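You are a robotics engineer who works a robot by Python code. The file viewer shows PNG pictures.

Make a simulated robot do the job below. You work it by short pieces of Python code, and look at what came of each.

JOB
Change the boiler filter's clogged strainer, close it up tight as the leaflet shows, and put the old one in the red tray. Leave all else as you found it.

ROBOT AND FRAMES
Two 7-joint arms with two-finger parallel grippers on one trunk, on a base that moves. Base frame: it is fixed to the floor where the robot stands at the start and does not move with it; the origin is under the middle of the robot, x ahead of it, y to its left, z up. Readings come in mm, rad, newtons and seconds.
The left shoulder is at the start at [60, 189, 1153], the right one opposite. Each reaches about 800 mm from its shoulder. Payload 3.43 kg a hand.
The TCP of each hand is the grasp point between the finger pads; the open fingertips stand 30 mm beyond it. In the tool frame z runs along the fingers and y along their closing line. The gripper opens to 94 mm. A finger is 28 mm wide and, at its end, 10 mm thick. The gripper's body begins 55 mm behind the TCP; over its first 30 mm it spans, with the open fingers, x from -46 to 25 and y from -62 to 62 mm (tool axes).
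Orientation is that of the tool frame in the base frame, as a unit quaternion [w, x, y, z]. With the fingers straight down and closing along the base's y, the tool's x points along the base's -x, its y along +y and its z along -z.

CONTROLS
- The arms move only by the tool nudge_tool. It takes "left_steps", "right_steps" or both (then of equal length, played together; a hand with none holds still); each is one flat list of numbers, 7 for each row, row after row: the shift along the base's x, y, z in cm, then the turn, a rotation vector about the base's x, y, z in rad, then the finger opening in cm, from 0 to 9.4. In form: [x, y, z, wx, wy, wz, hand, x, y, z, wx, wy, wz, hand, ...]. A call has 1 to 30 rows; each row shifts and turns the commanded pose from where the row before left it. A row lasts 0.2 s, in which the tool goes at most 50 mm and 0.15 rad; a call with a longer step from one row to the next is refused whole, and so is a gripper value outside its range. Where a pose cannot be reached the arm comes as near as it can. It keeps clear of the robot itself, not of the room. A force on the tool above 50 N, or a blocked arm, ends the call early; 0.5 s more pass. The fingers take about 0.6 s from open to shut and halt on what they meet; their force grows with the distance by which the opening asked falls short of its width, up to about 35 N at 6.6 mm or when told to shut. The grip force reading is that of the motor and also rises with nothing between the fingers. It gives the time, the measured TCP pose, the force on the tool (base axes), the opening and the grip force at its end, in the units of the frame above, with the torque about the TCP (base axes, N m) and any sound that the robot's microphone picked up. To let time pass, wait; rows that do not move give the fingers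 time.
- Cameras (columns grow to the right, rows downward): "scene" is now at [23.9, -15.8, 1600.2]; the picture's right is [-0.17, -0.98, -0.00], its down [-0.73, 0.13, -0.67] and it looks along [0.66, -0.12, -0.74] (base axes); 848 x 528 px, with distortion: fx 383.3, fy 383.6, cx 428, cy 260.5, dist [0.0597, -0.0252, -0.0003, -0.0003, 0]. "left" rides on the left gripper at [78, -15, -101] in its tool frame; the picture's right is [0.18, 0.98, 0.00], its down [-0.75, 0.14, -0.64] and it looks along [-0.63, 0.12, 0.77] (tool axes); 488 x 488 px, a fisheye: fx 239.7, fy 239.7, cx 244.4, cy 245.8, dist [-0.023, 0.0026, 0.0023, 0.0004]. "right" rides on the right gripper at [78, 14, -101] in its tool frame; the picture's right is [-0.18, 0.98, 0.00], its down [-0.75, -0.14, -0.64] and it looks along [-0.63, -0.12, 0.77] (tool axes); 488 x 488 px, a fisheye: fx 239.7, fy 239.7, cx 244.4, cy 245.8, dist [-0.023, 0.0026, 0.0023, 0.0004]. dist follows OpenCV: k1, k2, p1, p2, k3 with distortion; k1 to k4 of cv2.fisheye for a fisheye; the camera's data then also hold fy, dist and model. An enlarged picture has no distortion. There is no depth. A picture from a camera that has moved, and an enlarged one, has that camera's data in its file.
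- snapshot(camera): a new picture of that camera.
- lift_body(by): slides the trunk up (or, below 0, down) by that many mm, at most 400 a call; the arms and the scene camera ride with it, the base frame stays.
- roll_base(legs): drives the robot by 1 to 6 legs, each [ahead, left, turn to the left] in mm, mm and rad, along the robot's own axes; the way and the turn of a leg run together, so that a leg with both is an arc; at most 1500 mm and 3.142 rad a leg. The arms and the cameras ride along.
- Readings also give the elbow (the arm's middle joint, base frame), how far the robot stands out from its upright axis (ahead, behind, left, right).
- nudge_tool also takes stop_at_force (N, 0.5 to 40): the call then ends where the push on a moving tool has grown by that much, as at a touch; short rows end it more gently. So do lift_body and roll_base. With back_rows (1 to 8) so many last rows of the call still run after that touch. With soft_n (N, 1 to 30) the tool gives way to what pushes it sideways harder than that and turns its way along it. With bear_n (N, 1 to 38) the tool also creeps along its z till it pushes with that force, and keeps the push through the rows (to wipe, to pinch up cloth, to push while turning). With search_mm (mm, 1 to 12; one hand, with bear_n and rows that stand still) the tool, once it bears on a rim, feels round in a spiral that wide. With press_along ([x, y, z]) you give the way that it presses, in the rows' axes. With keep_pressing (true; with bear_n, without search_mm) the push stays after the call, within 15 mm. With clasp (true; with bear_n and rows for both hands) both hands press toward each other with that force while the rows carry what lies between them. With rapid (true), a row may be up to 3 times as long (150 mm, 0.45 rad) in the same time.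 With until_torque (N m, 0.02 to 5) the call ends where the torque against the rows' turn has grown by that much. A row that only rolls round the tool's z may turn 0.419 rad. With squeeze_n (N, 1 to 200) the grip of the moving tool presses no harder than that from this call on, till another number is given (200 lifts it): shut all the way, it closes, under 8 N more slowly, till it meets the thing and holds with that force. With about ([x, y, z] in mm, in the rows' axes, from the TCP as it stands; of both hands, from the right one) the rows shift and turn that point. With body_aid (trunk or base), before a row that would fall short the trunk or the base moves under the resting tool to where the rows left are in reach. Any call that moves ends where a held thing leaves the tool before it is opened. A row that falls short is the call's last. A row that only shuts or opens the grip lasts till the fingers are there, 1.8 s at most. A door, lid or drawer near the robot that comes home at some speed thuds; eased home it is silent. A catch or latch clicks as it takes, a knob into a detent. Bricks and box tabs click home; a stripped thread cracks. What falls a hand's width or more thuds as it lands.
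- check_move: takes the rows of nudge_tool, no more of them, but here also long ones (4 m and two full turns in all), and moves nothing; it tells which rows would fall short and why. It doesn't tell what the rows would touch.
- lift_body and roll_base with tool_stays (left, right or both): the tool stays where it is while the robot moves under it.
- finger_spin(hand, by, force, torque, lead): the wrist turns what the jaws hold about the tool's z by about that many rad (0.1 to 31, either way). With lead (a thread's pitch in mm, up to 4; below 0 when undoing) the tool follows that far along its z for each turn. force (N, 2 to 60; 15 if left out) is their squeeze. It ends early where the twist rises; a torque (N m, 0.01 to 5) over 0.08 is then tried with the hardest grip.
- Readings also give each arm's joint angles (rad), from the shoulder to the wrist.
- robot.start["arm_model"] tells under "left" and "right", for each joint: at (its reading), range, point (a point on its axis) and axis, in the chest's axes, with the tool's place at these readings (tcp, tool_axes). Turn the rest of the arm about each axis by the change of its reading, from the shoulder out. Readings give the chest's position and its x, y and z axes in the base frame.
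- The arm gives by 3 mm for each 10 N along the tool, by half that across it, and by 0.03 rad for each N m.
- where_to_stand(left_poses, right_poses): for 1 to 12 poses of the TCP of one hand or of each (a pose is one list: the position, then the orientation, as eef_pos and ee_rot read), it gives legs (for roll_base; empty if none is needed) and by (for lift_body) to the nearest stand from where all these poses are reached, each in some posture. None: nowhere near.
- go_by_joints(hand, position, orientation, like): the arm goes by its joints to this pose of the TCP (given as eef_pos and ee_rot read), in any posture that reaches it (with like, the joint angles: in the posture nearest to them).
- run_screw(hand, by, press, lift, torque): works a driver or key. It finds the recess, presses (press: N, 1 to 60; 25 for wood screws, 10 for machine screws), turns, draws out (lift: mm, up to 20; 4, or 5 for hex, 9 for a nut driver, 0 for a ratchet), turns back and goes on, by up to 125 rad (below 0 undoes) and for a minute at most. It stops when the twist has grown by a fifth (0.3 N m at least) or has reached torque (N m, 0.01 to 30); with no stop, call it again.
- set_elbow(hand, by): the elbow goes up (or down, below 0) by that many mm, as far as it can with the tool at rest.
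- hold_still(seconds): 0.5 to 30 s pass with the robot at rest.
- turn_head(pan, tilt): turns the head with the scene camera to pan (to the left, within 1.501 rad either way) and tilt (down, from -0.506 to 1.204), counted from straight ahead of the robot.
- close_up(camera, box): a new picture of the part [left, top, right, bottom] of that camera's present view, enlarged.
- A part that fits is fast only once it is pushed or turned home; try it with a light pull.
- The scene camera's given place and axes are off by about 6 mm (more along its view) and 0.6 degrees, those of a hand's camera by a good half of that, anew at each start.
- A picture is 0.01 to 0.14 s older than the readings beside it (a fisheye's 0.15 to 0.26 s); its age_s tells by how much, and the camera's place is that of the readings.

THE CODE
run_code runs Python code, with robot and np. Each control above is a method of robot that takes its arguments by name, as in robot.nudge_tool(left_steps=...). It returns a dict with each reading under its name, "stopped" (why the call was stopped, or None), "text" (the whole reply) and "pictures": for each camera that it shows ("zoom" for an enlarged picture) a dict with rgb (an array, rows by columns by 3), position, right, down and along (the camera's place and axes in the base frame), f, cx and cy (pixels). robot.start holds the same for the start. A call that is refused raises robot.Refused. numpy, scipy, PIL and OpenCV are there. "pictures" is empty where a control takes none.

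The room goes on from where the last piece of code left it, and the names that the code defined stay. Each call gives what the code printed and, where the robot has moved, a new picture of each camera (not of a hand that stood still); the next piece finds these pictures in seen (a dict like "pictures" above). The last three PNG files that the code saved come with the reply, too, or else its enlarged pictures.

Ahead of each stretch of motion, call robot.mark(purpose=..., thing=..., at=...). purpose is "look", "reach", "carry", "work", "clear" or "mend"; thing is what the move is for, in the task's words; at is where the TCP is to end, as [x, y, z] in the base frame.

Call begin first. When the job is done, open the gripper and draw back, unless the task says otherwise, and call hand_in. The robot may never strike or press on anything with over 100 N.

Request:
begin()

```text
The code runs in /workdir/runs/start0.
time_s: 0.0
left_eef_pos: [414.1, 17.3, 1101.9]
left_ee_rot: [0.0, 0.0, 1.0, 0.001]
left_ft_force: [-0.5, -0.6, -0.4]
left_moment: [-0.03, -0.03, -0.01]
left_width: 94.0
left_grasp_force: 0.1
left_joint angles: [-0.452, 0.37, 0.017, 1.792, 0.0, 0.96, 0.452]
left_elbow: [196.9, 123.7, 1435.1]
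right_eef_pos: [381.9, -350.6, 1069.9]
right_ee_rot: [-0.001, 0.0, 1.0, -0.001]
right_ft_force: [-0.5, -0.1, 0.3]
right_moment: [0.0, -0.01, 0.01]
right_width: 93.8
right_grasp_force: 0.0
right_joint angles: [0.464, 0.248, 0.187, 1.89, 0.0, 0.815, -0.464]
right_elbow: [182.4, -250.8, 1436.6]
trunk travel left (down, up): [-725.0, 265.0]
robot x, y, heading: [-1.1, 0.2, -0.001]
stands out: [465.0, 230.0, 275.0, 412.0]
chest position: [0.9, -0.2, 1152.0]
chest axes: [[1.0, 0.0, -0.0013], [0.0, 1.0, 0.0009], [0.0013, -0.0009, 1.0]]
head pan, tilt: [-0.175, 0.831]
at 0 s; pictures: scene, right, left
```

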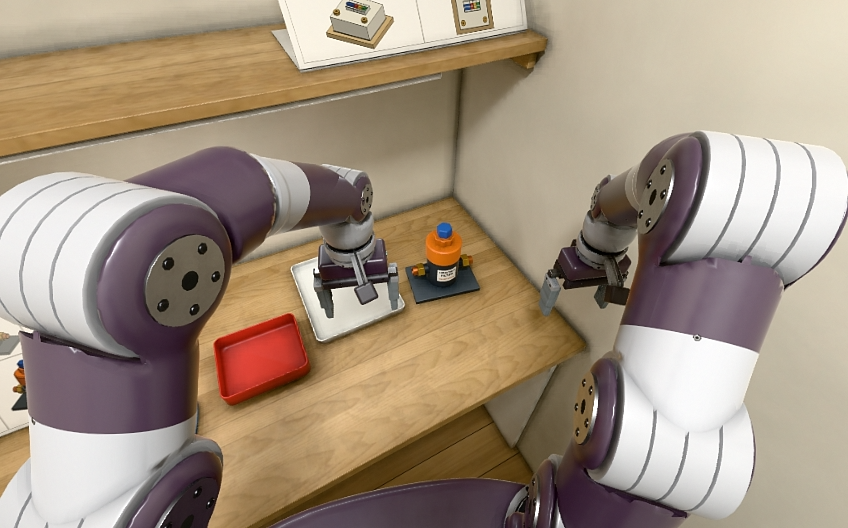

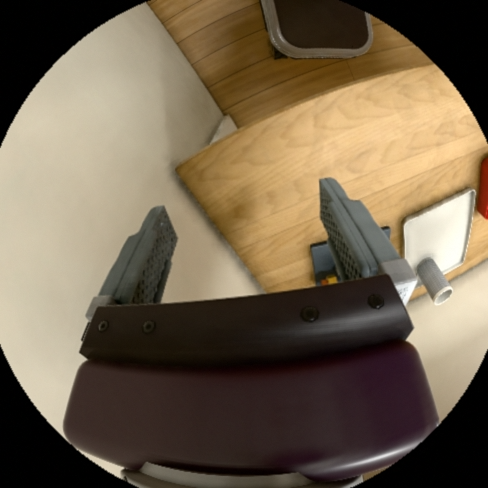

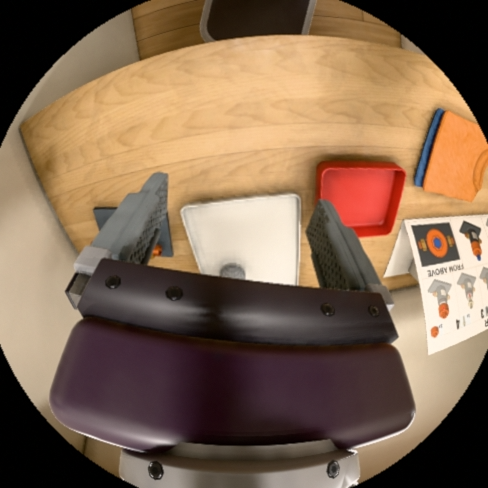

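```python
import cv2
from PIL import Image
print(robot.start.keys())
for k,v in robot.start['pictures'].items():
    print(k,{a:b for a,b in v.items() if a!='rgb'})
print(robot.start['arm_model'])
def save(p,name): Image.fromarray(p['rgb']).save(name)
r=robot.close_up(camera='scene',box=[390,205,500,315]); save(r['pictures']['zoom'],'a.png')
print({a:b for a,b in r['pictures']['zoom'].items() if a!='rgb'}, r['pictures']['zoom']['rgb'].shape)
r=robot.close_up(camera='left',box=[370,200,488,360]); save(r['pictures']['zoom'],'b.png')
r=robot.close_up(camera='scene',box=[260,0,560,100]); save(r['pictures']['zoom'],'c.png')
```

```text
dict_keys(['stopped', 'text', 'time_s', 'left_eef_pos', 'left_ee_rot', 'left_ft_force', 'left_moment', 'left_width', 'left_grasp_force', 'left_joint angles', 'left_elbow', 'right_eef_pos', 'right_ee_rot', 'right_ft_force', 'right_moment', 'right_width', 'right_grasp_force', 'right_joint angles', 'right_elbow', 'trunk travel left (down, up)', 'robot x, y, heading', 'stands out', 'chest position', 'chest axes', 'head pan, tilt', 'pictures', 'arm_model'])
scene {'position': array([  23.9,  -15.8, 1600.2]), 'right': array([-1.734e-01, -9.849e-01, -6.000e-04]), 'down': array([-0.728 ,  0.1286, -0.6735]), 'along': array([ 0.6633, -0.1163, -0.7392]), 'f': 383.3, 'cx': 428.0, 'cy': 260.5, 'fy': 383.6, 'dist': array([ 0.0597, -0.0252, -0.0003, -0.0003,  0.    ]), 'model': 'radial', 'age_s': 0.049}
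right {'position': array([ 305.2, -336.1, 1169.1]), 'right': array([0.185 , 0.9827, 0.0018]), 'down': array([ 0.7545, -0.1432,  0.6405]), 'along': array([ 0.6297, -0.1171, -0.768 ]), 'f': 239.7, 'cx': 244.4, 'cy': 245.8, 'fy': 239.7, 'dist': array([-0.023 ,  0.0026,  0.0023,  0.0004]), 'model': 'fisheye', 'age_s': 0.194}
left {'position': array([ 335.5,    2.3, 1202.6]), 'right': array([-1.839e-01,  9.829e-01,  5.000e-04]), 'down': array([0.7546, 0.1409, 0.6408]), 'along': array([ 0.6298,  0.1183, -0.7677]), 'f': 239.7, 'cx': 244.4, 'cy': 245.8, 'fy': 239.7, 'dist': array([-0.023 ,  0.0026,  0.0023,  0.0004]), 'model': 'fisheye', 'age_s': 0.2}
{'left': {'at': [-0.45134, 0.37036, 0.01798, 1.79315, -0.00017, 0.95958, 0.45152], 'range': [[-2.25147, 2.25147], [-0.31416, 2.70526], [-0.45379, 1.65806], [0.03491, 2.56563], [-2.86234, 2.86234], [-2.00713, 0.95993], [-3.00197, 3.00197]], 'point': [[58.6, 189.8, -99.7], [58.5, 189.8, 0.3], [110.0, 164.9, 148.4], [192.8, 124.8, 282.4], [274.5, 85.2, 261.3], [410.2, 19.4, 156.0], [410.4, 19.3, 86.0]], 'axis': [[-0.0013, 0.0009, 1.0], [0.4362, 0.8998, -0.0002], [0.4362, 0.8998, -0.0002], [0.4362, 0.8998, -0.0002], [-0.7379, 0.3579, 0.5722], [0.4364, 0.8998, 0.0], [-0.0018, 0.0009, 1.0]], 'slides': [False, False, False, False, False, False, False], 'tcp': [410.6, 19.2, -49.0], 'tool_axes': [[-1.0, 0.0, -0.0018], [0.0, 1.0, -0.0009], [0.0018, -0.0009, -1.0]]}, 'right': {'at': [0.46443, 0.24871, 0.1871, 1.89002, 0.00017, 0.81559, -0.46443], 'range': [[-2.25147, 2.25147], [-0.31416, 2.70526], [-0.45379, 1.65806], [0.03491, 2.56563], [-2.86234, 2.86234], [-2.00713, 0.95993], [-3.00197, 3.00197]], 'point': [[58.6, -187.9, -99.4], [58.5, -187.8, 0.6], [93.2, -205.2, 154.6], [181.1, -249.1, 284.0], [258.7, -288.1, 250.1], [378.7, -348.2, 124.3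], [378.8, -348.2, 54.3]], 'axis': [[0.0013, -0.0009, -1.0], [0.4478, 0.8941, -0.0002], [0.4478, 0.8941, -0.0002], [0.4478, 0.8941, -0.0002], [0.6521, -0.3268, -0.684], [0.4479, 0.8941, -0.0001], [0.0017, -0.001, -1.0]], 'slides': [False, False, False, False, False, False, False], 'tcp': [379.0, -348.4, -80.7], 'tool_axes': [[-1.0, 0.0, -0.0017], [0.0, 1.0, -0.001], [0.0017, -0.001, -1.0]]}}
{'position': array([  23.9,  -15.8, 1600.2]), 'right': array([-1.734e-01, -9.849e-01, -6.000e-04]), 'down': array([-0.728 ,  0.1286, -0.6735]), 'along': array([ 0.6633, -0.1163, -0.7392]), 'f': 1839.5, 'cx': 342.5, 'cy': 265.8, 'age_s': 0.049} (527, 848, 3)
at 0 s; pictures: a.png, b.png, c.png
```

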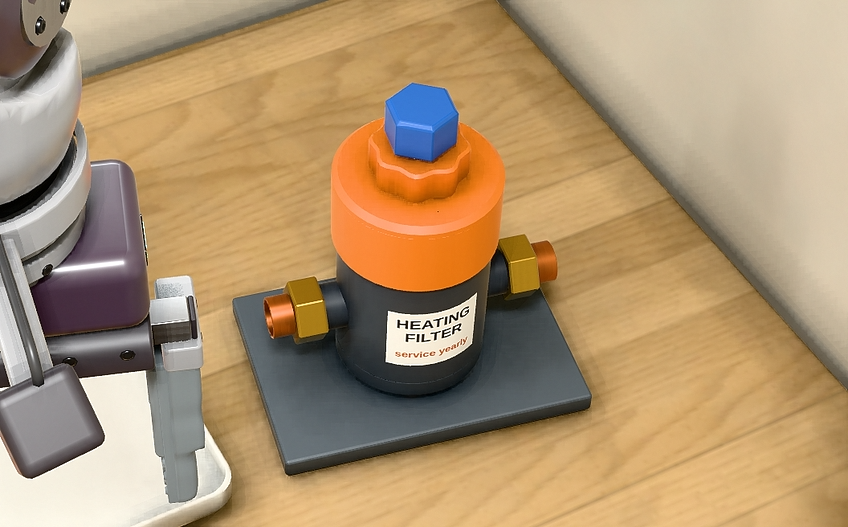

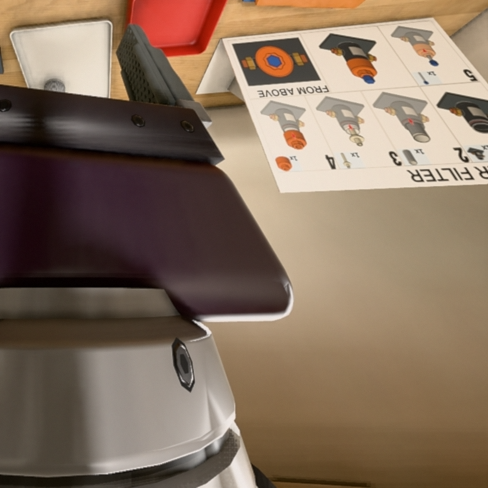

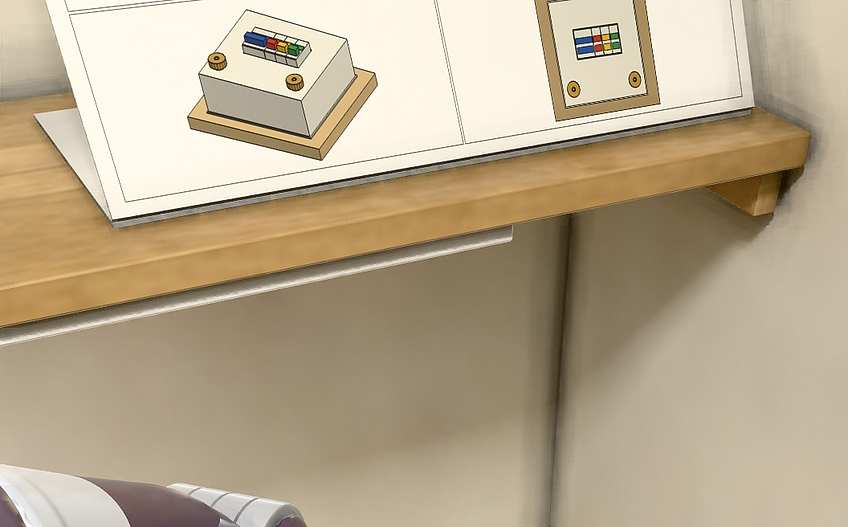

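```python
robot.mark(purpose='look',thing='leaflet',at=[414.1,17.3,1101.9])
r=robot.turn_head(pan=0.65,tilt=0.8)
print(r['text'])
r=robot.close_up(camera='left',box=[400,210,488,360]); save(r['pictures']['zoom'],'b.png')
```

```text
time_s: 1.6
left_eef_pos: [414.5, 17.5, 1102.1]
left_ee_rot: [-0.001, 0.0, 1.0, 0.001]
left_ft_force: [-0.2, -0.6, 0.5]
left_moment: [0.01, 0.0, -0.02]
left_width: 94.0
left_grasp_force: 0.1
left_joint angles: [-0.45, 0.372, 0.017, 1.791, 0.0, 0.962, 0.452]
left_elbow: [194.9, 124.0, 1433.7]
right_eef_pos: [382.2, -350.3, 1069.8]
right_ee_rot: [-0.001, 0.0, 1.0, 0.0]
right_ft_force: [0.5, 0.6, -0.2]
right_moment: [-0.01, 0.0, -0.01]
right_width: 93.8
right_grasp_force: 0.2
right_joint angles: [0.464, 0.25, 0.187, 1.888, 0.0, 0.817, -0.464]
right_elbow: [181.8, -252.5, 1434.1]
trunk travel left (down, up): [-725.0, 265.0]
robot x, y, heading: [-1.1, 0.2, -0.001]
stands out: [465.0, 230.0, 275.0, 412.0]
chest position: [0.9, -0.2, 1152.0]
chest axes: [[1.0, 0.0, -0.0013], [0.0, 1.0, 0.0009], [0.0013, -0.0009, 1.0]]
head pan, tilt: [0.648, 0.799]
at 2 s; pictures: scene, b.png
```

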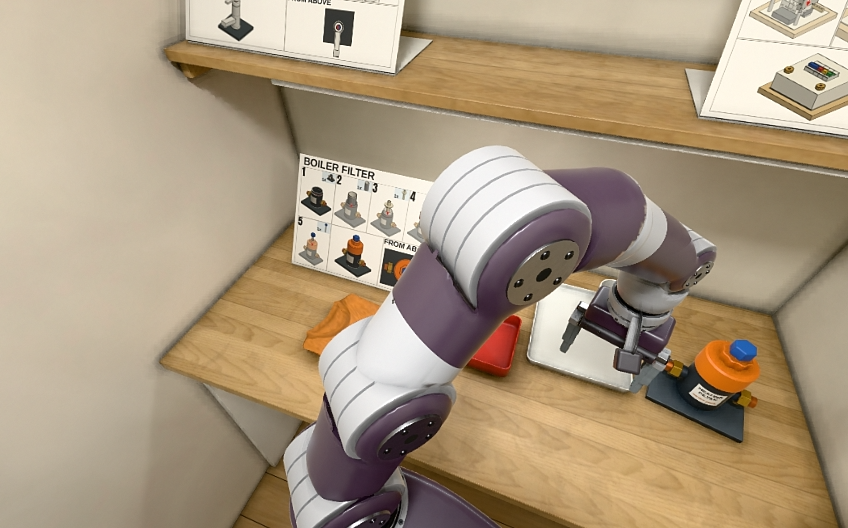

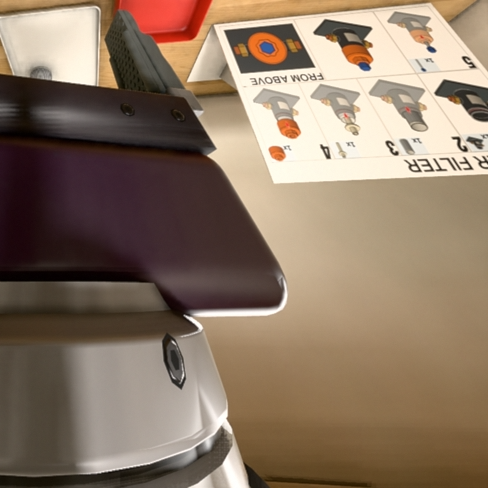

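```python
r=robot.close_up(camera='scene',box=[285,148,435,292]); save(r['pictures']['zoom'],'a.png')
r=robot.close_up(camera='scene',box=[298,165,428,245]); save(r['pictures']['zoom'],'b.png')
r=robot.close_up(camera='scene',box=[290,212,420,292]); save(r['pictures']['zoom'],'c.png')
```

```text
at 2 s; pictures: a.png, b.png, c.png
```

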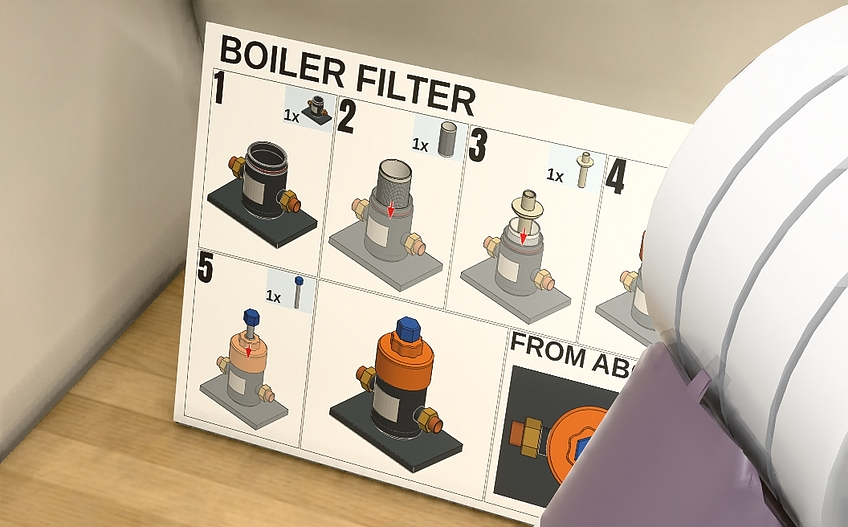

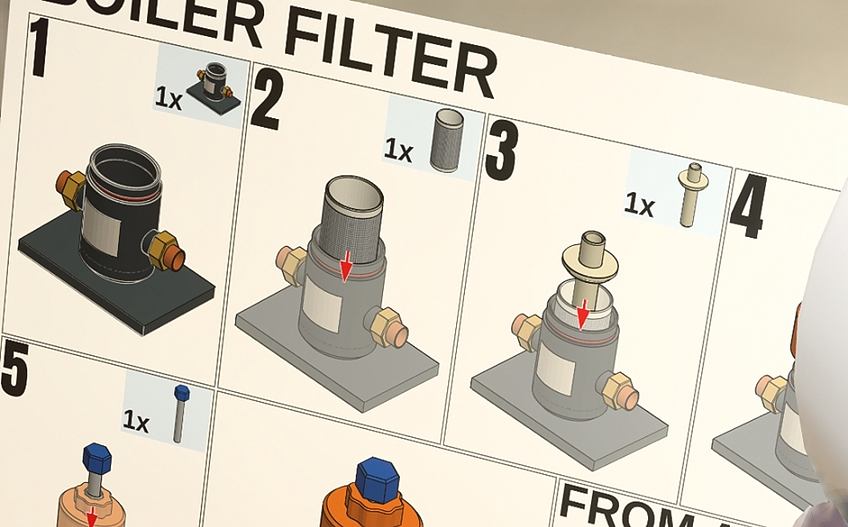

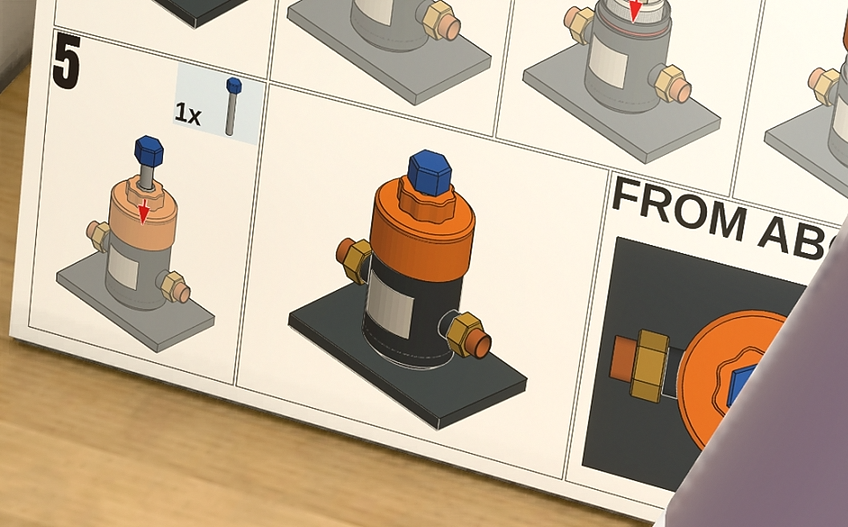

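```python
def up(p,name,rot=False,s=2):
    im=Image.fromarray(p['rgb'])
    if rot: im=im.rotate(180)
    im=im.resize((int(im.width*s),int(im.height*s)),Image.LANCZOS); im.save(name)
r=robot.close_up(camera='left',box=[415,265,470,330]); up(r['pictures']['zoom'],'a.png',True)
r=robot.close_up(camera='left',box=[410,220,480,280]); up(r['pictures']['zoom'],'b.png',True)
r=robot.close_up(camera='right',box=[395,230,480,315]); up(r['pictures']['zoom'],'c.png',True)
```

```text
at 2 s; pictures: a.png, b.png, c.png
```

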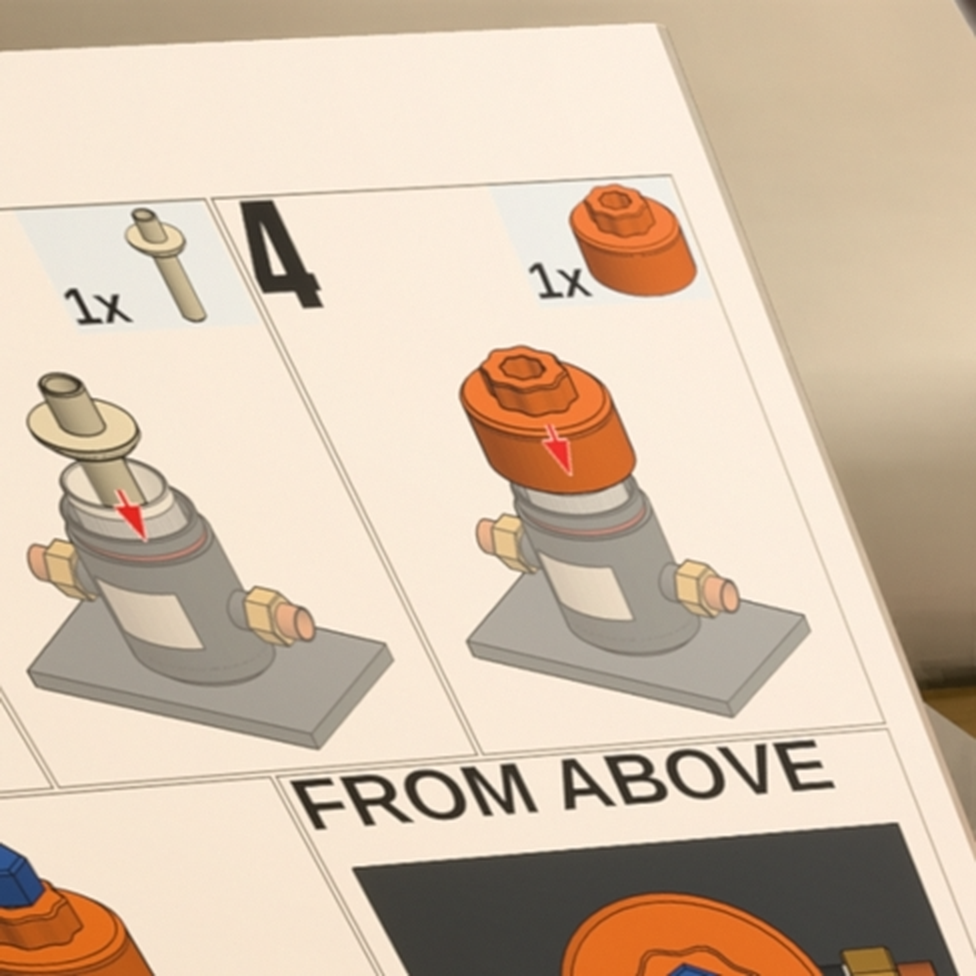

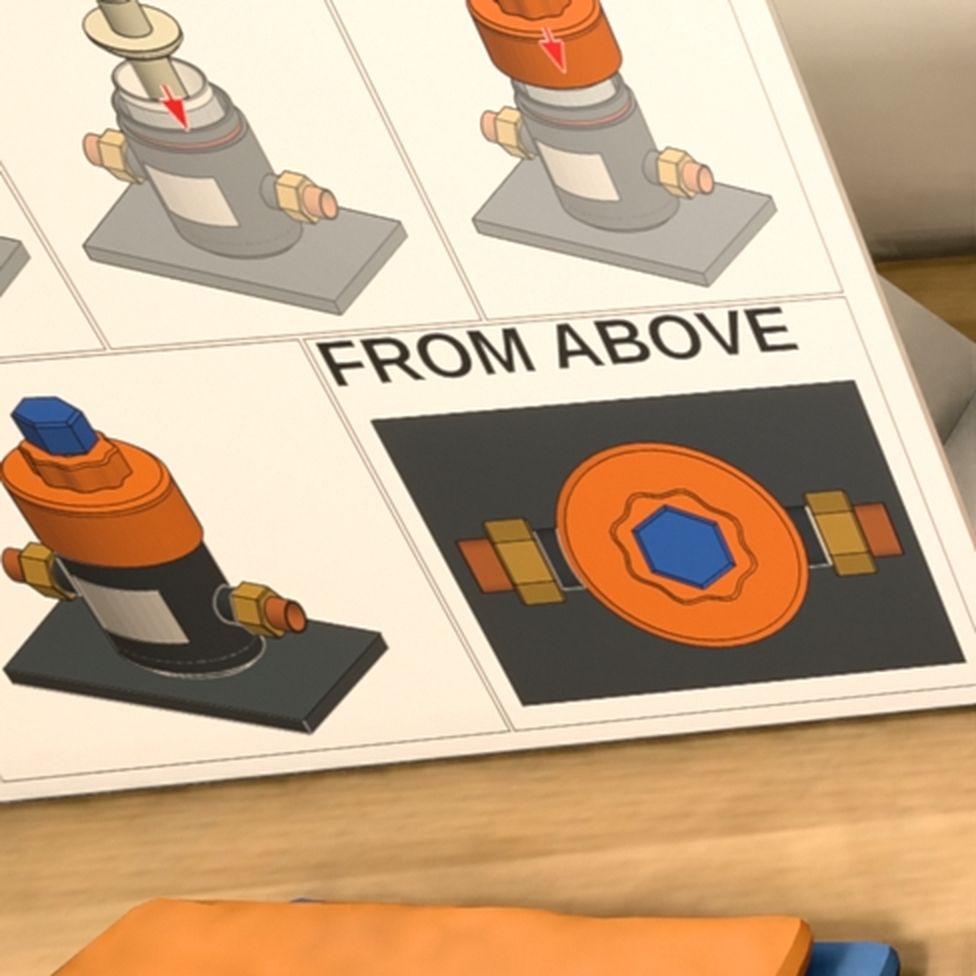

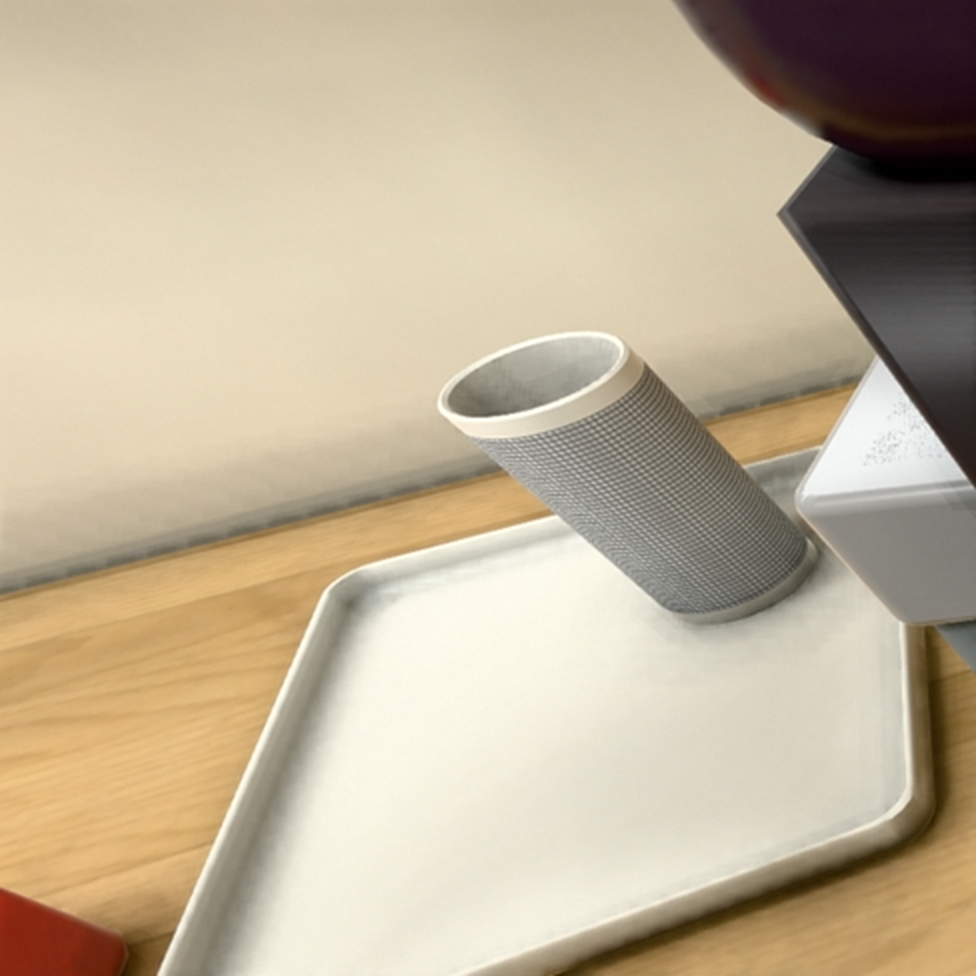

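```python
from scipy.spatial.transform import Rotation as Rot
from scipy.optimize import least_squares
def ray(p,u,v):
    f=p['f'];fy=p.get('fy',f)
    m=p.get('model')
    K=np.array([[f,0,p['cx']],[0,fy,p['cy']],[0,0,1.]])
    if m=='fisheye':
        xd=(u-p['cx'])/f; yd=(v-p['cy'])/fy; td=np.hypot(xd,yd); k=p['dist']; t=td
        for _ in range(20): t=td/(1+k[0]*t**2+k[1]*t**4+k[2]*t**6+k[3]*t**8)
        d=np.array([np.sin(t)*xd/max(td,1e-9),np.sin(t)*yd/max(td,1e-9),np.cos(t)])
    elif m=='radial':
        x,y=cv2.undistortPoints(np.array([[[u,v]]],float),K,np.array(p['dist'],float))[0,0]; d=np.array([x,y,1])
    else: d=np.array([(u-p['cx'])/f,(v-p['cy'])/fy,1])
    d=d[0]*np.array(p['right'])+d[1]*np.array(p['down'])+d[2]*np.array(p['along'])
    return np.array(p['position'],float),d/np.linalg.norm(d)
def proj(p,X):
    X=np.atleast_2d(np.array(X,float))-p['position']
    c=np.stack([X@p['right'],X@p['down'],X@p['along']],1)
    f=p['f'];fy=p.get('fy',f);m=p.get('model')
    if m=='fisheye':
        r=np.hypot(c[:,0],c[:,1]);t=np.arctan2(r,c[:,2]);k=p['dist']
        td=t*(1+k[0]*t**2+k[1]*t**4+k[2]*t**6+k[3]*t**8)
        x=c[:,0]/r*td;y=c[:,1]/r*td
    else:
        x=c[:,0]/c[:,2];y=c[:,1]/c[:,2]
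        if m=='radial':
            k=p['dist'];r2=x*x+y*y;s=1+k[0]*r2+k[1]*r2**2
            x,y=x*s+2*k[2]*x*y+k[3]*(r2+2*x*x),y*s+k[2]*(r2+2*y*y)+2*k[3]*x*y
    return np.stack([f*x+p['cx'],fy*y+p['cy']],1)
def atz(p,u,v,z):
    o,d=ray(p,u,v); return o+d*(z-o[2])/d[2]
def tri(*obs):
    A=np.zeros((3,3));b=np.zeros(3);R=[]
    for p,u,v in obs:
        o,d=ray(p,u,v);M=np.eye(3)-np.outer(d,d);A+=M;b+=M@o;R.append((o,M))
    X=np.linalg.solve(A,b)
    return X.round(1),[round(float(np.linalg.norm(M@(X-o))),1) for o,M in R]
def zoom(cam,box,name=None,s=1):
    p=robot.close_up(camera=cam,box=box)['pictures']['zoom']
    if name: up(p,name,False,s)
    return p
np.set_printoptions(suppress=True,precision=3)
S0=robot.start['pictures']['scene'];L0=robot.start['pictures']['left'];R0=robot.start['pictures']['right']
S1=seen['scene']
zS1=zoom('scene',[630,325,790,450],'a.png')
zL1=zoom('left',[80,150,330,300],'b.png',2)
zR1=zoom('right',[290,170,488,320],'c.png',2)
```

```text
at 2 s; pictures: a.png, b.png, c.png
```

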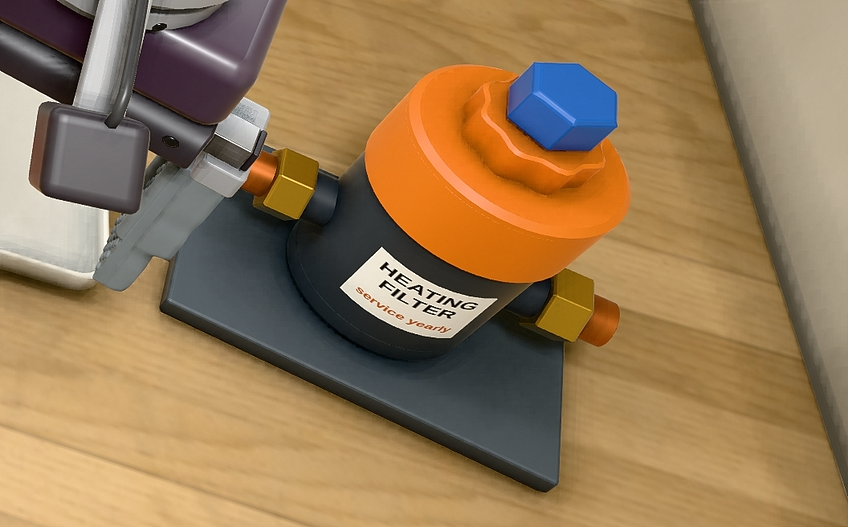

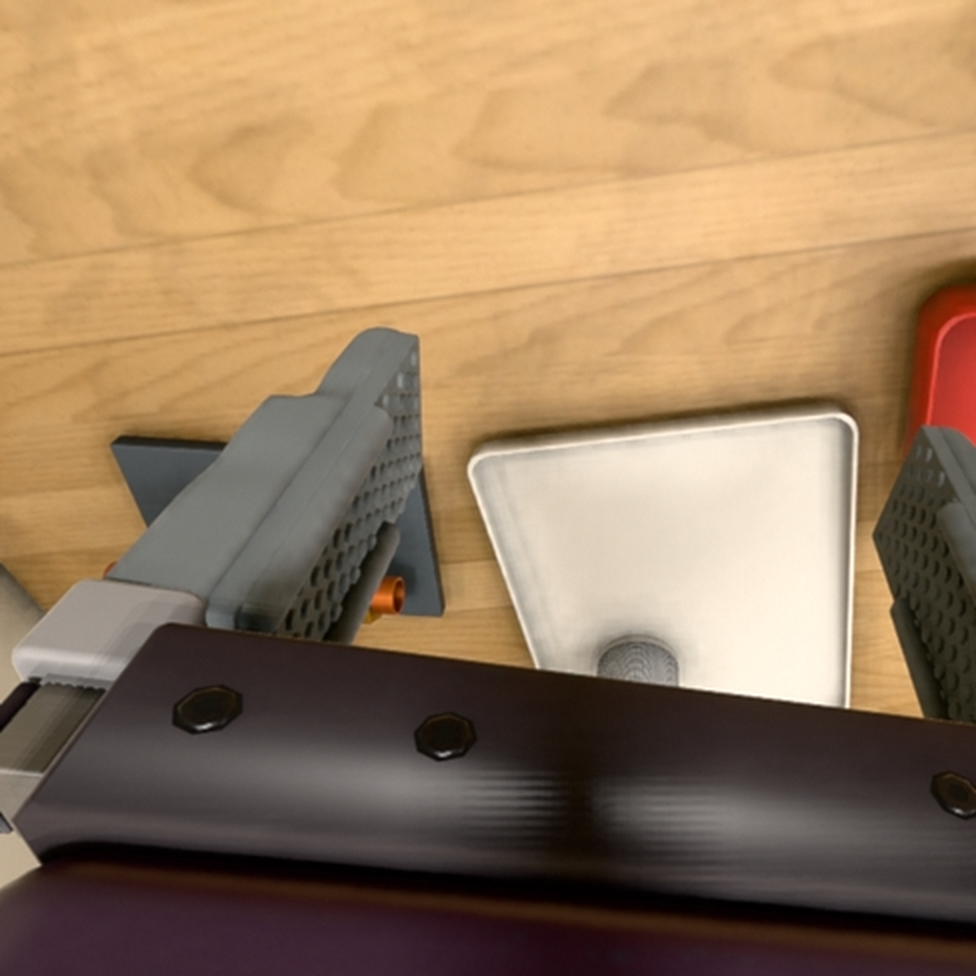

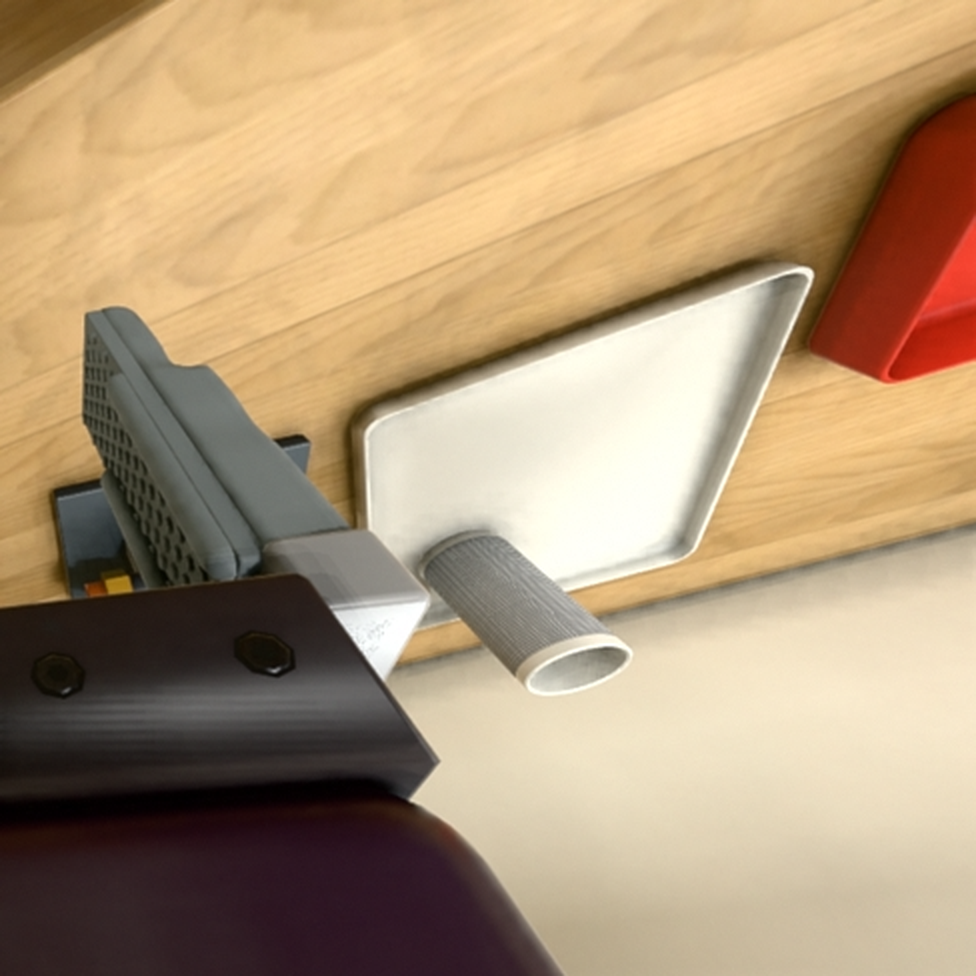

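```python
zS0=dict(position=np.array([23.9,-15.8,1600.2]),right=S0['right'],down=S0['down'],along=S0['along'],f=1839.5,cx=342.5,cy=265.8)
print({a:b for a,b in zS1.items() if a!='rgb'})
print('plate front right top',tri((zS0,591,399),(zS1,558,482),(zL1,112/2,445/2),(zR1,54/2,497/2)))
print('plate front left top',tri((zS0,286,465),(zS1,161,302),(zR1,309/2,444/2)))
print('plate back left top',tri((zS0,233,298),(zL1,443/2,612/2)))
print('pipe left end',tri((zS0,271,318),(zL1,398/2,594/2)))
print('tray front right',tri((S0,404,306),(zL1,472/2,461/2),(zR1,368/2,425/2)))
print('tray front left',tri((S0,319,340),(zL1,852/2,416/2),(zR1,810/2,270/2)))
print('tray back left',tri((S0,292,267),(zR1,692/2,553/2)))
print('table corner',tri((S0,585,346),(L0,20,125),(R0,176,170)))
print('strainer base',tri((zL1,638/2,668/2),(zR1,467/2,562/2)))
print('blue top',tri((zS0,422,104),(zS1,567,95)))
```

```text
{'position': array([   9.7,   49.8, 1603. ]), 'right': array([ 0.604, -0.797, -0.002]), 'down': array([-0.572, -0.432, -0.697]), 'along': array([ 0.555,  0.422, -0.717]), 'f': 1647.6, 'cx': -754.5, 'cy': -269.0, 'age_s': 0.028}
plate front right top (array([ 599.3, -260.1,  830.7]), [9.5, 9.4, 6.2, 10.3])
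plate front left top (array([588.9, -88.7, 820.9]), [3.8, 12.1, 11.3])
plate back left top (array([632.3, -68.7, 903.1]), [4.2, 4.2])
pipe left end (array([587.1, -81.1, 939.2]), [2.3, 2.3])
tray front right (array([575.7, -61.8, 835.6]), [9.4, 7.6, 5.3])
tray front left (array([512.3, 140.6, 836.1]), [7.3, 9.3, 4.2])
tray back left (array([750.7, 220.5, 838.4]), [2.9, 2.9])
table corner (array([ 410.1, -456.5,  822.6]), [13.2, 4.2, 10.3])
strainer base (array([722.1,  47.4, 841.4]), [4.6, 4.6])
blue top (array([ 608.4, -154.5, 1039.7]), [6.1, 6.1])
at 2 s; pictures: none, as the robot has not moved
```

```python
zt=822
c1=atz(S0,452,197,zt);c2=atz(S0,585,346,zt);print(c1,c2)
for uv in [(772,313),(296,222),(162,360),(500,447+5)]: print(uv,atz(S1,*uv,zt))
for uv in [(260,238),(230,527)]: print(uv,atz(S0,*uv,zt))
n=np.cross(c1-c2,[0,0,1]);n/=np.linalg.norm(n)
for uv in [(546,38),(546,50),(529,70)]:
    o,d=ray(S0,*uv);print(uv,o+d*((c1-o)@n)/(d@n))
print(tri((S0,300,70),(S1,703,118)),tri((S0,272,31),(S1,685,70)))
for z in (1250,1300,1350):
    print(z,atz(S0,546,38,z),atz(S0,0,143,z),atz(S1,165,48,z),atz(S1,847,150,z))
print('red',[atz(S0,*uv,860).round() for uv in [(214,340),(294,313),(311,368),(226,402)]])
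print('white',[atz(S0,*uv,835).round() for uv in [(292,266),(319,341),(405,306)]])
print('plate',[atz(zS0,*uv,832).round() for uv in [(591,399),(286,465),(233,298)]])
print('plate',[atz(zS1,*uv,832).round() for uv in [(558,482),(161,302)]])
print('plateL',[atz(zL1,*uv,832).round() for uv in [(56,222.5),(221.5,306)]])
print('plateR',[atz(zR1,*uv,832).round() for uv in [(27,248.5),(154.5,222)]])
```

```text
[ 981.506 -262.542  822.   ] [ 402.979 -442.578  822.   ]
(772, 313) [ 977.662 -268.195  822.   ]
(296, 222) [499.859 940.039 822.   ]
(162, 360) [ 11.131 795.713 822.   ]
(500, 452) [293.627  95.082 822.   ]
(260, 238) [891.925 321.388 822.   ]
(230, 527) [192.675 287.053 822.   ]
(546, 38) [ 716.885 -344.891 1358.971]
(546, 50) [ 710.863 -346.765 1342.036]
(529, 70) [ 743.11  -336.73  1297.303]
(array([ 581.2,   59.4, 1382.8]), [4.3, 4.3]) (array([ 808.1,  120.7, 1360.3]), [5.5, 5.5])
1250 [1029.927 -493.551 1250.   ] [ 715.031  572.643 1250.   ] [ 486.556 1274.807 1250.   ] [ 919.654 -152.505 1250.   ]
1300 [ 886.291 -425.34  1300.   ] [ 616.355  488.628 1300.   ] [ 419.013 1101.293 1300.   ] [ 790.766 -123.85  1300.   ]
1350 [ 742.655 -357.129 1350.   ] [ 517.678  404.613 1350.   ] [ 351.47  927.78 1350.  ] [ 661.877  -95.195 1350.   ]
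red [array([539., 365., 860.]), array([581., 201., 860.]), array([434., 158., 860.]), array([393., 315., 860.])]
white [array([754., 222., 835.]), array([512., 148., 835.]), array([573., -55., 835.])]
plate [array([ 596., -250.,  832.]), array([582., -84., 832.]), array([700., -72., 832.])]
plate [array([ 587., -255.,  832.]), array([566., -88., 832.])]
plateL [array([ 601., -267.,  832.]), array([696., -87., 832.])]
plateR [array([ 610., -265.,  832.]), array([594., -94., 832.])]
at 2 s; pictures: none, as the robot has not moved
```

```python
z1=zoom('left',[150,0,350,110],'a.png',2)
z2=zoom('right',[220,0,420,110],'b.png',2)
def quat(Rm):
    q=Rot.from_matrix(Rm).as_quat(); return [q[3],q[0],q[1],q[2]]
def rotm(q): return Rot.from_quat([q[1],q[2],q[3],q[0]]).as_matrix()
D=np.array([[-1,0,0],[0,1,0],[0,0,-1.]])
def ori(yaw,tilt=0):
    # tilt>0: fingers point forward/down
    return Rot.from_euler('z',yaw,degrees=True).as_matrix()@Rot.from_euler('y',-tilt,degrees=True).as_matrix()@D
print(ori(0,30))
P=lambda p,R:list(map(float,p))+quat(R)
print(robot.where_to_stand(right_poses=[P([650,-168,980],ori(0)),P([650,-168,1060],ori(0)),P([650,-168,940],ori(0)),P([600,50,860],ori(17))])['text'])
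print(robot.where_to_stand(right_poses=[P([650,-168,980],ori(0)),P([650,-168,1060],ori(0)),P([650,-168,940],ori(0)),P([600,50,860],ori(17)),P([722,47,910],ori(17))])['text'])
print(tri((L0,207,38),(R0,283,56)),tri((L0,310,28),(R0,368,50)))
```

```text
[[-0.866  0.     0.5  ]
 [ 0.     1.     0.   ]
 [-0.5    0.    -0.866]]
legs: [[150.0, 75.0, 0.0], [0.0, 0.0, 0.262]]
by: 0.0
legs: [[150.0, 150.0, 0.0], [0.0, 0.0, 0.262]]
by: 0.0
(array([ 201.3, -172.2,  233.4]), [25.3, 25.3]) (array([155.9, 132. , 381.8]), [68.9, 68.9])
at 2 s; pictures: scene, a.png, b.png
```

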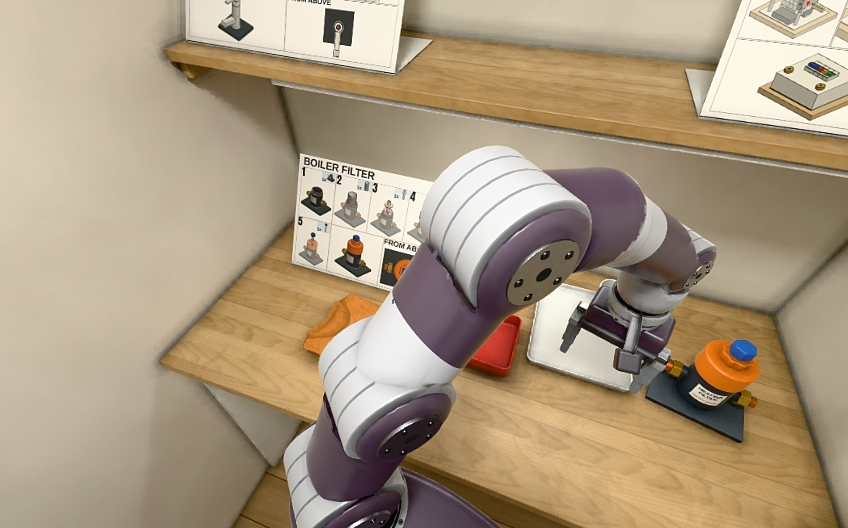

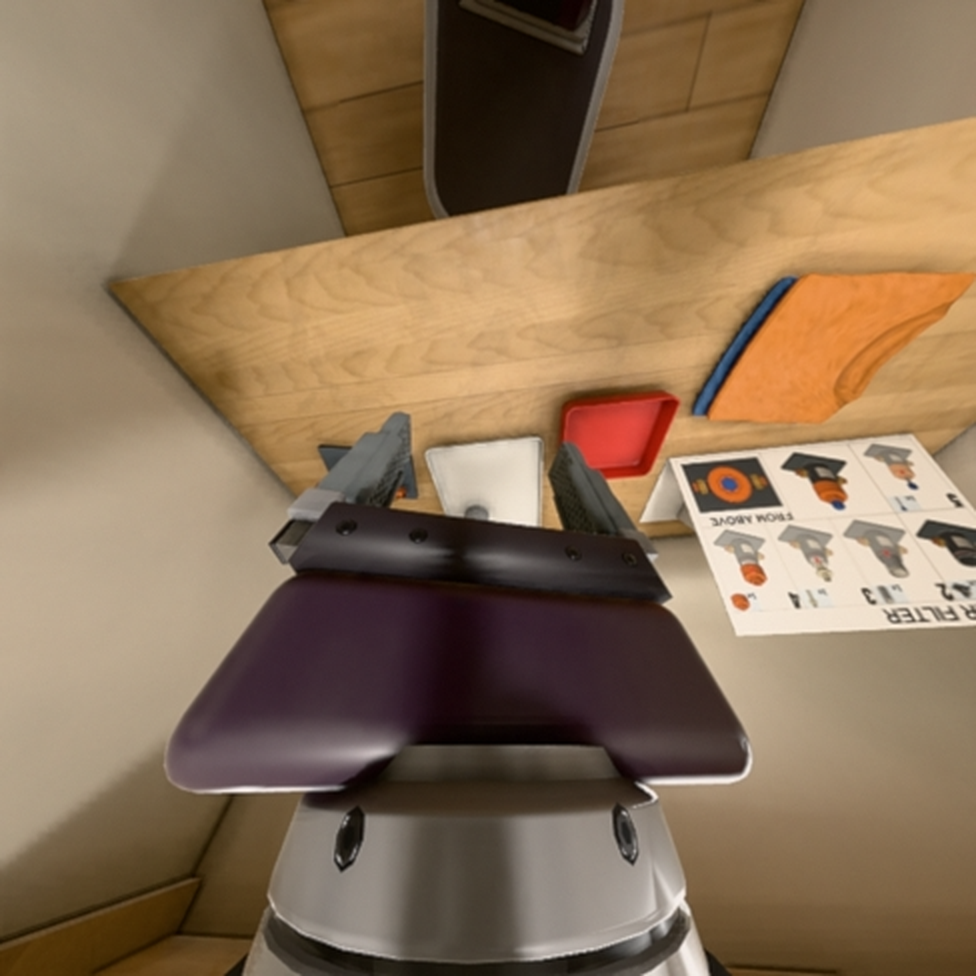

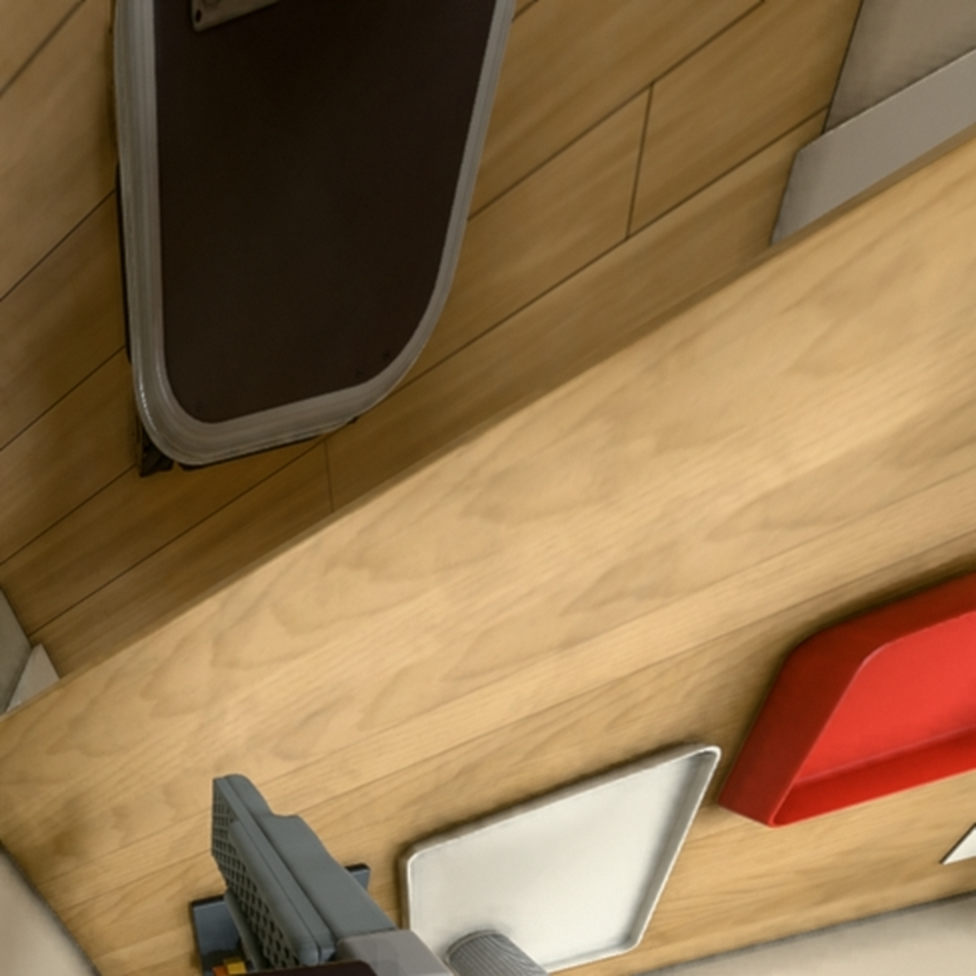

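```python
def height_on_axis(p,u,v,c):
    o,d=ray(p,u,v); t=((np.array(c)-o[:2])@d[:2])/(d[:2]@d[:2]); return (o+t*d).round(1)
cS=[641,-161]
print('blue top',height_on_axis(zS0,422,104,cS),'cap top',height_on_axis(zS0,418,172,cS),'body base',height_on_axis(zS0,410,343,cS))
hx=np.array([atz(zS0,*uv,1005) for uv in [(416,83),(447,88),(458,110),(432,127),(398,121),(387,99)]]);c=hx.mean(0);print(c,np.degrees(np.arctan2(*(hx-c)[:,[1,0]].T)),np.linalg.norm(hx-c,axis=1))
hx=np.array([atz(zS1,*uv,1005) for uv in [(535,63),(580,64),(616,94),(615,125),(572,120),(533,92)]]);c=hx.mean(0);print(c,np.degrees(np.arctan2(*(hx-c)[:,[1,0]].T)),np.linalg.norm(hx-c,axis=1))
print('column',[atz(z1,585/2,50/2,z).round() for z in (200,250,300)],[atz(z2,197/2,30/2,z).round() for z in (200,250,300)])
print('basefront',[atz(z2,200/2,462/2,z).round() for z in (200,250,300)])
st=robot.start
def pose(r,h): return np.array(r[h+'_eef_pos'],float),rotm(r[h+'_ee_rot'])
def path_rows(p0,R0,wps,w0,n=None,vmax=40,wmax=0.12,ease=True):
    # wps: list of (p,R,width_mm); smooth path through the waypoints
    Ps=[np.array(p0,float)]+[np.array(w[0],float) for w in wps];Rs=[R0]+[w[1] for w in wps];Ws=[w0]+[w[2] for w in wps]
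    L=[max(np.linalg.norm(Ps[i+1]-Ps[i])/vmax,Rot.from_matrix(Rs[i+1]@Rs[i].T).magnitude()/wmax,1e-3) for i in range(len(wps))]
    cum=np.r_[0,np.cumsum(L)]
    if n is None: n=int(np.ceil(cum[-1]))+(2 if ease else 0)
    n=max(n,1)
    v=np.ones(n)
    if ease and n>=5: v[0]=v[-1]=0.35;v[1]=v[-2]=0.75
    u=np.r_[0,np.cumsum(v)]/v.sum()*cum[-1]
    rows=[];pp,Rp=Ps[0],Rs[0]
    for x in u[1:]:
        i=min(np.searchsorted(cum,x-1e-9)-1,len(L)-1);i=max(i,0);a=(x-cum[i])/L[i]
        p=Ps[i]+a*(Ps[i+1]-Ps[i]);R=Rot.from_rotvec(a*Rot.from_matrix(Rs[i+1]@Rs[i].T).as_rotvec()).as_matrix()@Rs[i]
        w=Ws[i]+a*(Ws[i+1]-Ws[i])
        rows.append(list((p-pp)/10)+list(Rot.from_matrix(R@Rp.T).as_rotvec())+[min(max(w/10,0),9.4)]);pp,Rp=p,R
    return rows
flat=lambda rows:[float(x) for r_ in rows for x in r_]
cur=robot.snapshot(camera='scene');print(cur.keys())
pl,Rl=pose(st,'left');pr,Rr=pose(st,'right')
rl=path_rows(pl,Rl,[([330,-150,1085],ori(-45,35),70)],94,n=12)
rr=path_rows(pr,Rr,[([235,-345,1060],ori(0,0),94)],94,n=12)
print(robot.check_move(left_steps=flat(rl),right_steps=flat(rr)))
```

```text
blue top [ 640.8 -161.7 1017.4] cap top [ 641.  -161.1  972.8] body base [ 641.1 -160.7  844. ]
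[ 653.541 -165.155 1005.   ] [   0.876  -55.487 -113.059 -176.344  123.278   67.182] [15.512 16.628 16.924 15.985 16.654 17.503]
[ 639.044 -167.373 1005.   ] [  68.36     1.59   -55.031 -115.631 -176.178  125.936] [16.901 17.131 16.725 17.132 15.423 17.284]
column [array([-117.,  138.,  200.]), array([-94., 131., 250.]), array([-72., 124., 300.])] [array([-102., -117.,  200.]), array([ -81., -128.,  250.]), array([ -60., -140.,  300.])]
basefront [array([ 234., -112.,  200.]), array([ 238., -123.,  250.]), array([ 242., -135.,  300.])]
dict_keys(['stopped', 'text', 'taken', 'pictures'])
{'stopped': None, 'text': 'every row is in reach', 'every row is in reach': '', 'pictures': {}}
at 2 s; pictures: scene
```

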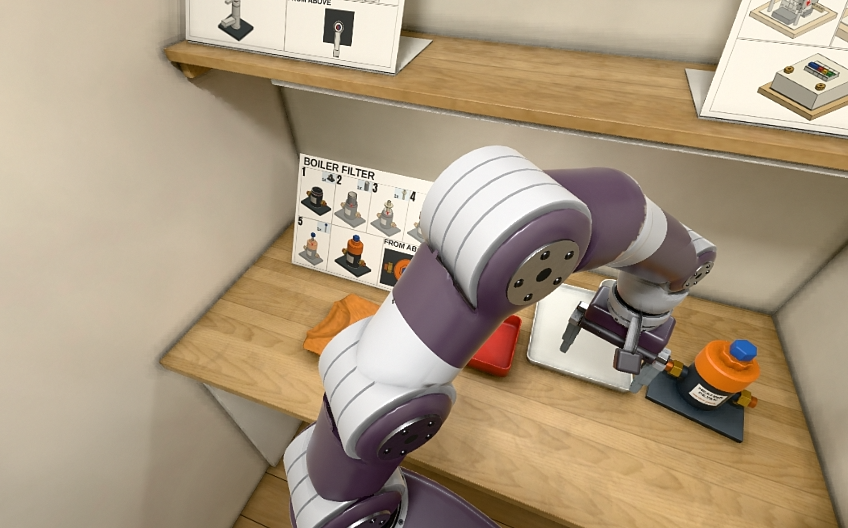

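```python
rl=path_rows(pl,Rl,[([395,-170,1065],ori(-72.7,50),62)],94,n=15)
rr=path_rows(pr,Rr,[([265,-345,1065],ori(12,12),94)],94,n=15)
c=robot.check_move(left_steps=flat(rl),right_steps=flat(rr));print(c['text'])
def brief(r,hs=('left','right')):
    print('t',r.get('time_s'),'stopped:',r['stopped'])
    for h in hs:
        p,R=pose(r,h);z=R[:,2];y=R[:,1]
        print(h,p,'z',z,'yaw %.1f'%(np.degrees(np.arctan2(-y[0],y[1]))),'F',r[h+'_ft_force'],'M',r[h+'_moment'],'w',r[h+'_width'],'g',r[h+'_grasp_force'],'q',r[h+'_joint angles'],'elb',r[h+'_elbow'])
    known={'stopped','text','time_s','pictures','trunk travel left (down, up)','stands out','chest axes','head pan, tilt','chest position','robot x, y, heading'}
    for k in r:
        if k not in known and not any(k==h+s for h in('left','right') for s in('_eef_pos','_ee_rot','_ft_force','_moment','_width','_grasp_force','_joint angles','_elbow')): print('  ',k,':',r[k])
    print('  chest',r.get('chest position'))
if 'every row' in c['text']:
    robot.mark(purpose='reach',thing='blue-headed rod of the boiler filter',at=[585,-80,1065])
    r=robot.nudge_tool(left_steps=flat(rl),right_steps=flat(rr));brief(r)
    PA=r['pictures']
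```

```text
every row is in reach
t 5.8 stopped: None
left [ 393.  -169.4 1065.1] z [ 0.225 -0.728 -0.647] yaw -72.9 F [0.4, 0.2, -0.5] M [-0.01, -0.04, -0.02] w 62.1 g 0.1 q [-0.627, -0.056, 1.037, 1.4, 1.566, 0.475, -2.019] elb [177.0, 106.0, 1369.9]
right [ 262.9 -344.6 1065.4] z [ 0.199  0.045 -0.979] yaw 11.9 F [0.4, -0.1, 0.1] M [-0.03, 0.02, 0.03] w 93.8 g 0.1 q [0.792, -0.145, 0.318, 2.318, 0.333, 0.565, -1.274] elb [87.0, -216.1, 1461.3]
   left joints allow a turn about the tool's z of : [1.396, -5.411]
   right joints allow a turn about the tool's z of : [4.189, -1.745]
  chest [0.4, -1.8, 1152.3]
at 6 s; pictures: scene, right, left
```

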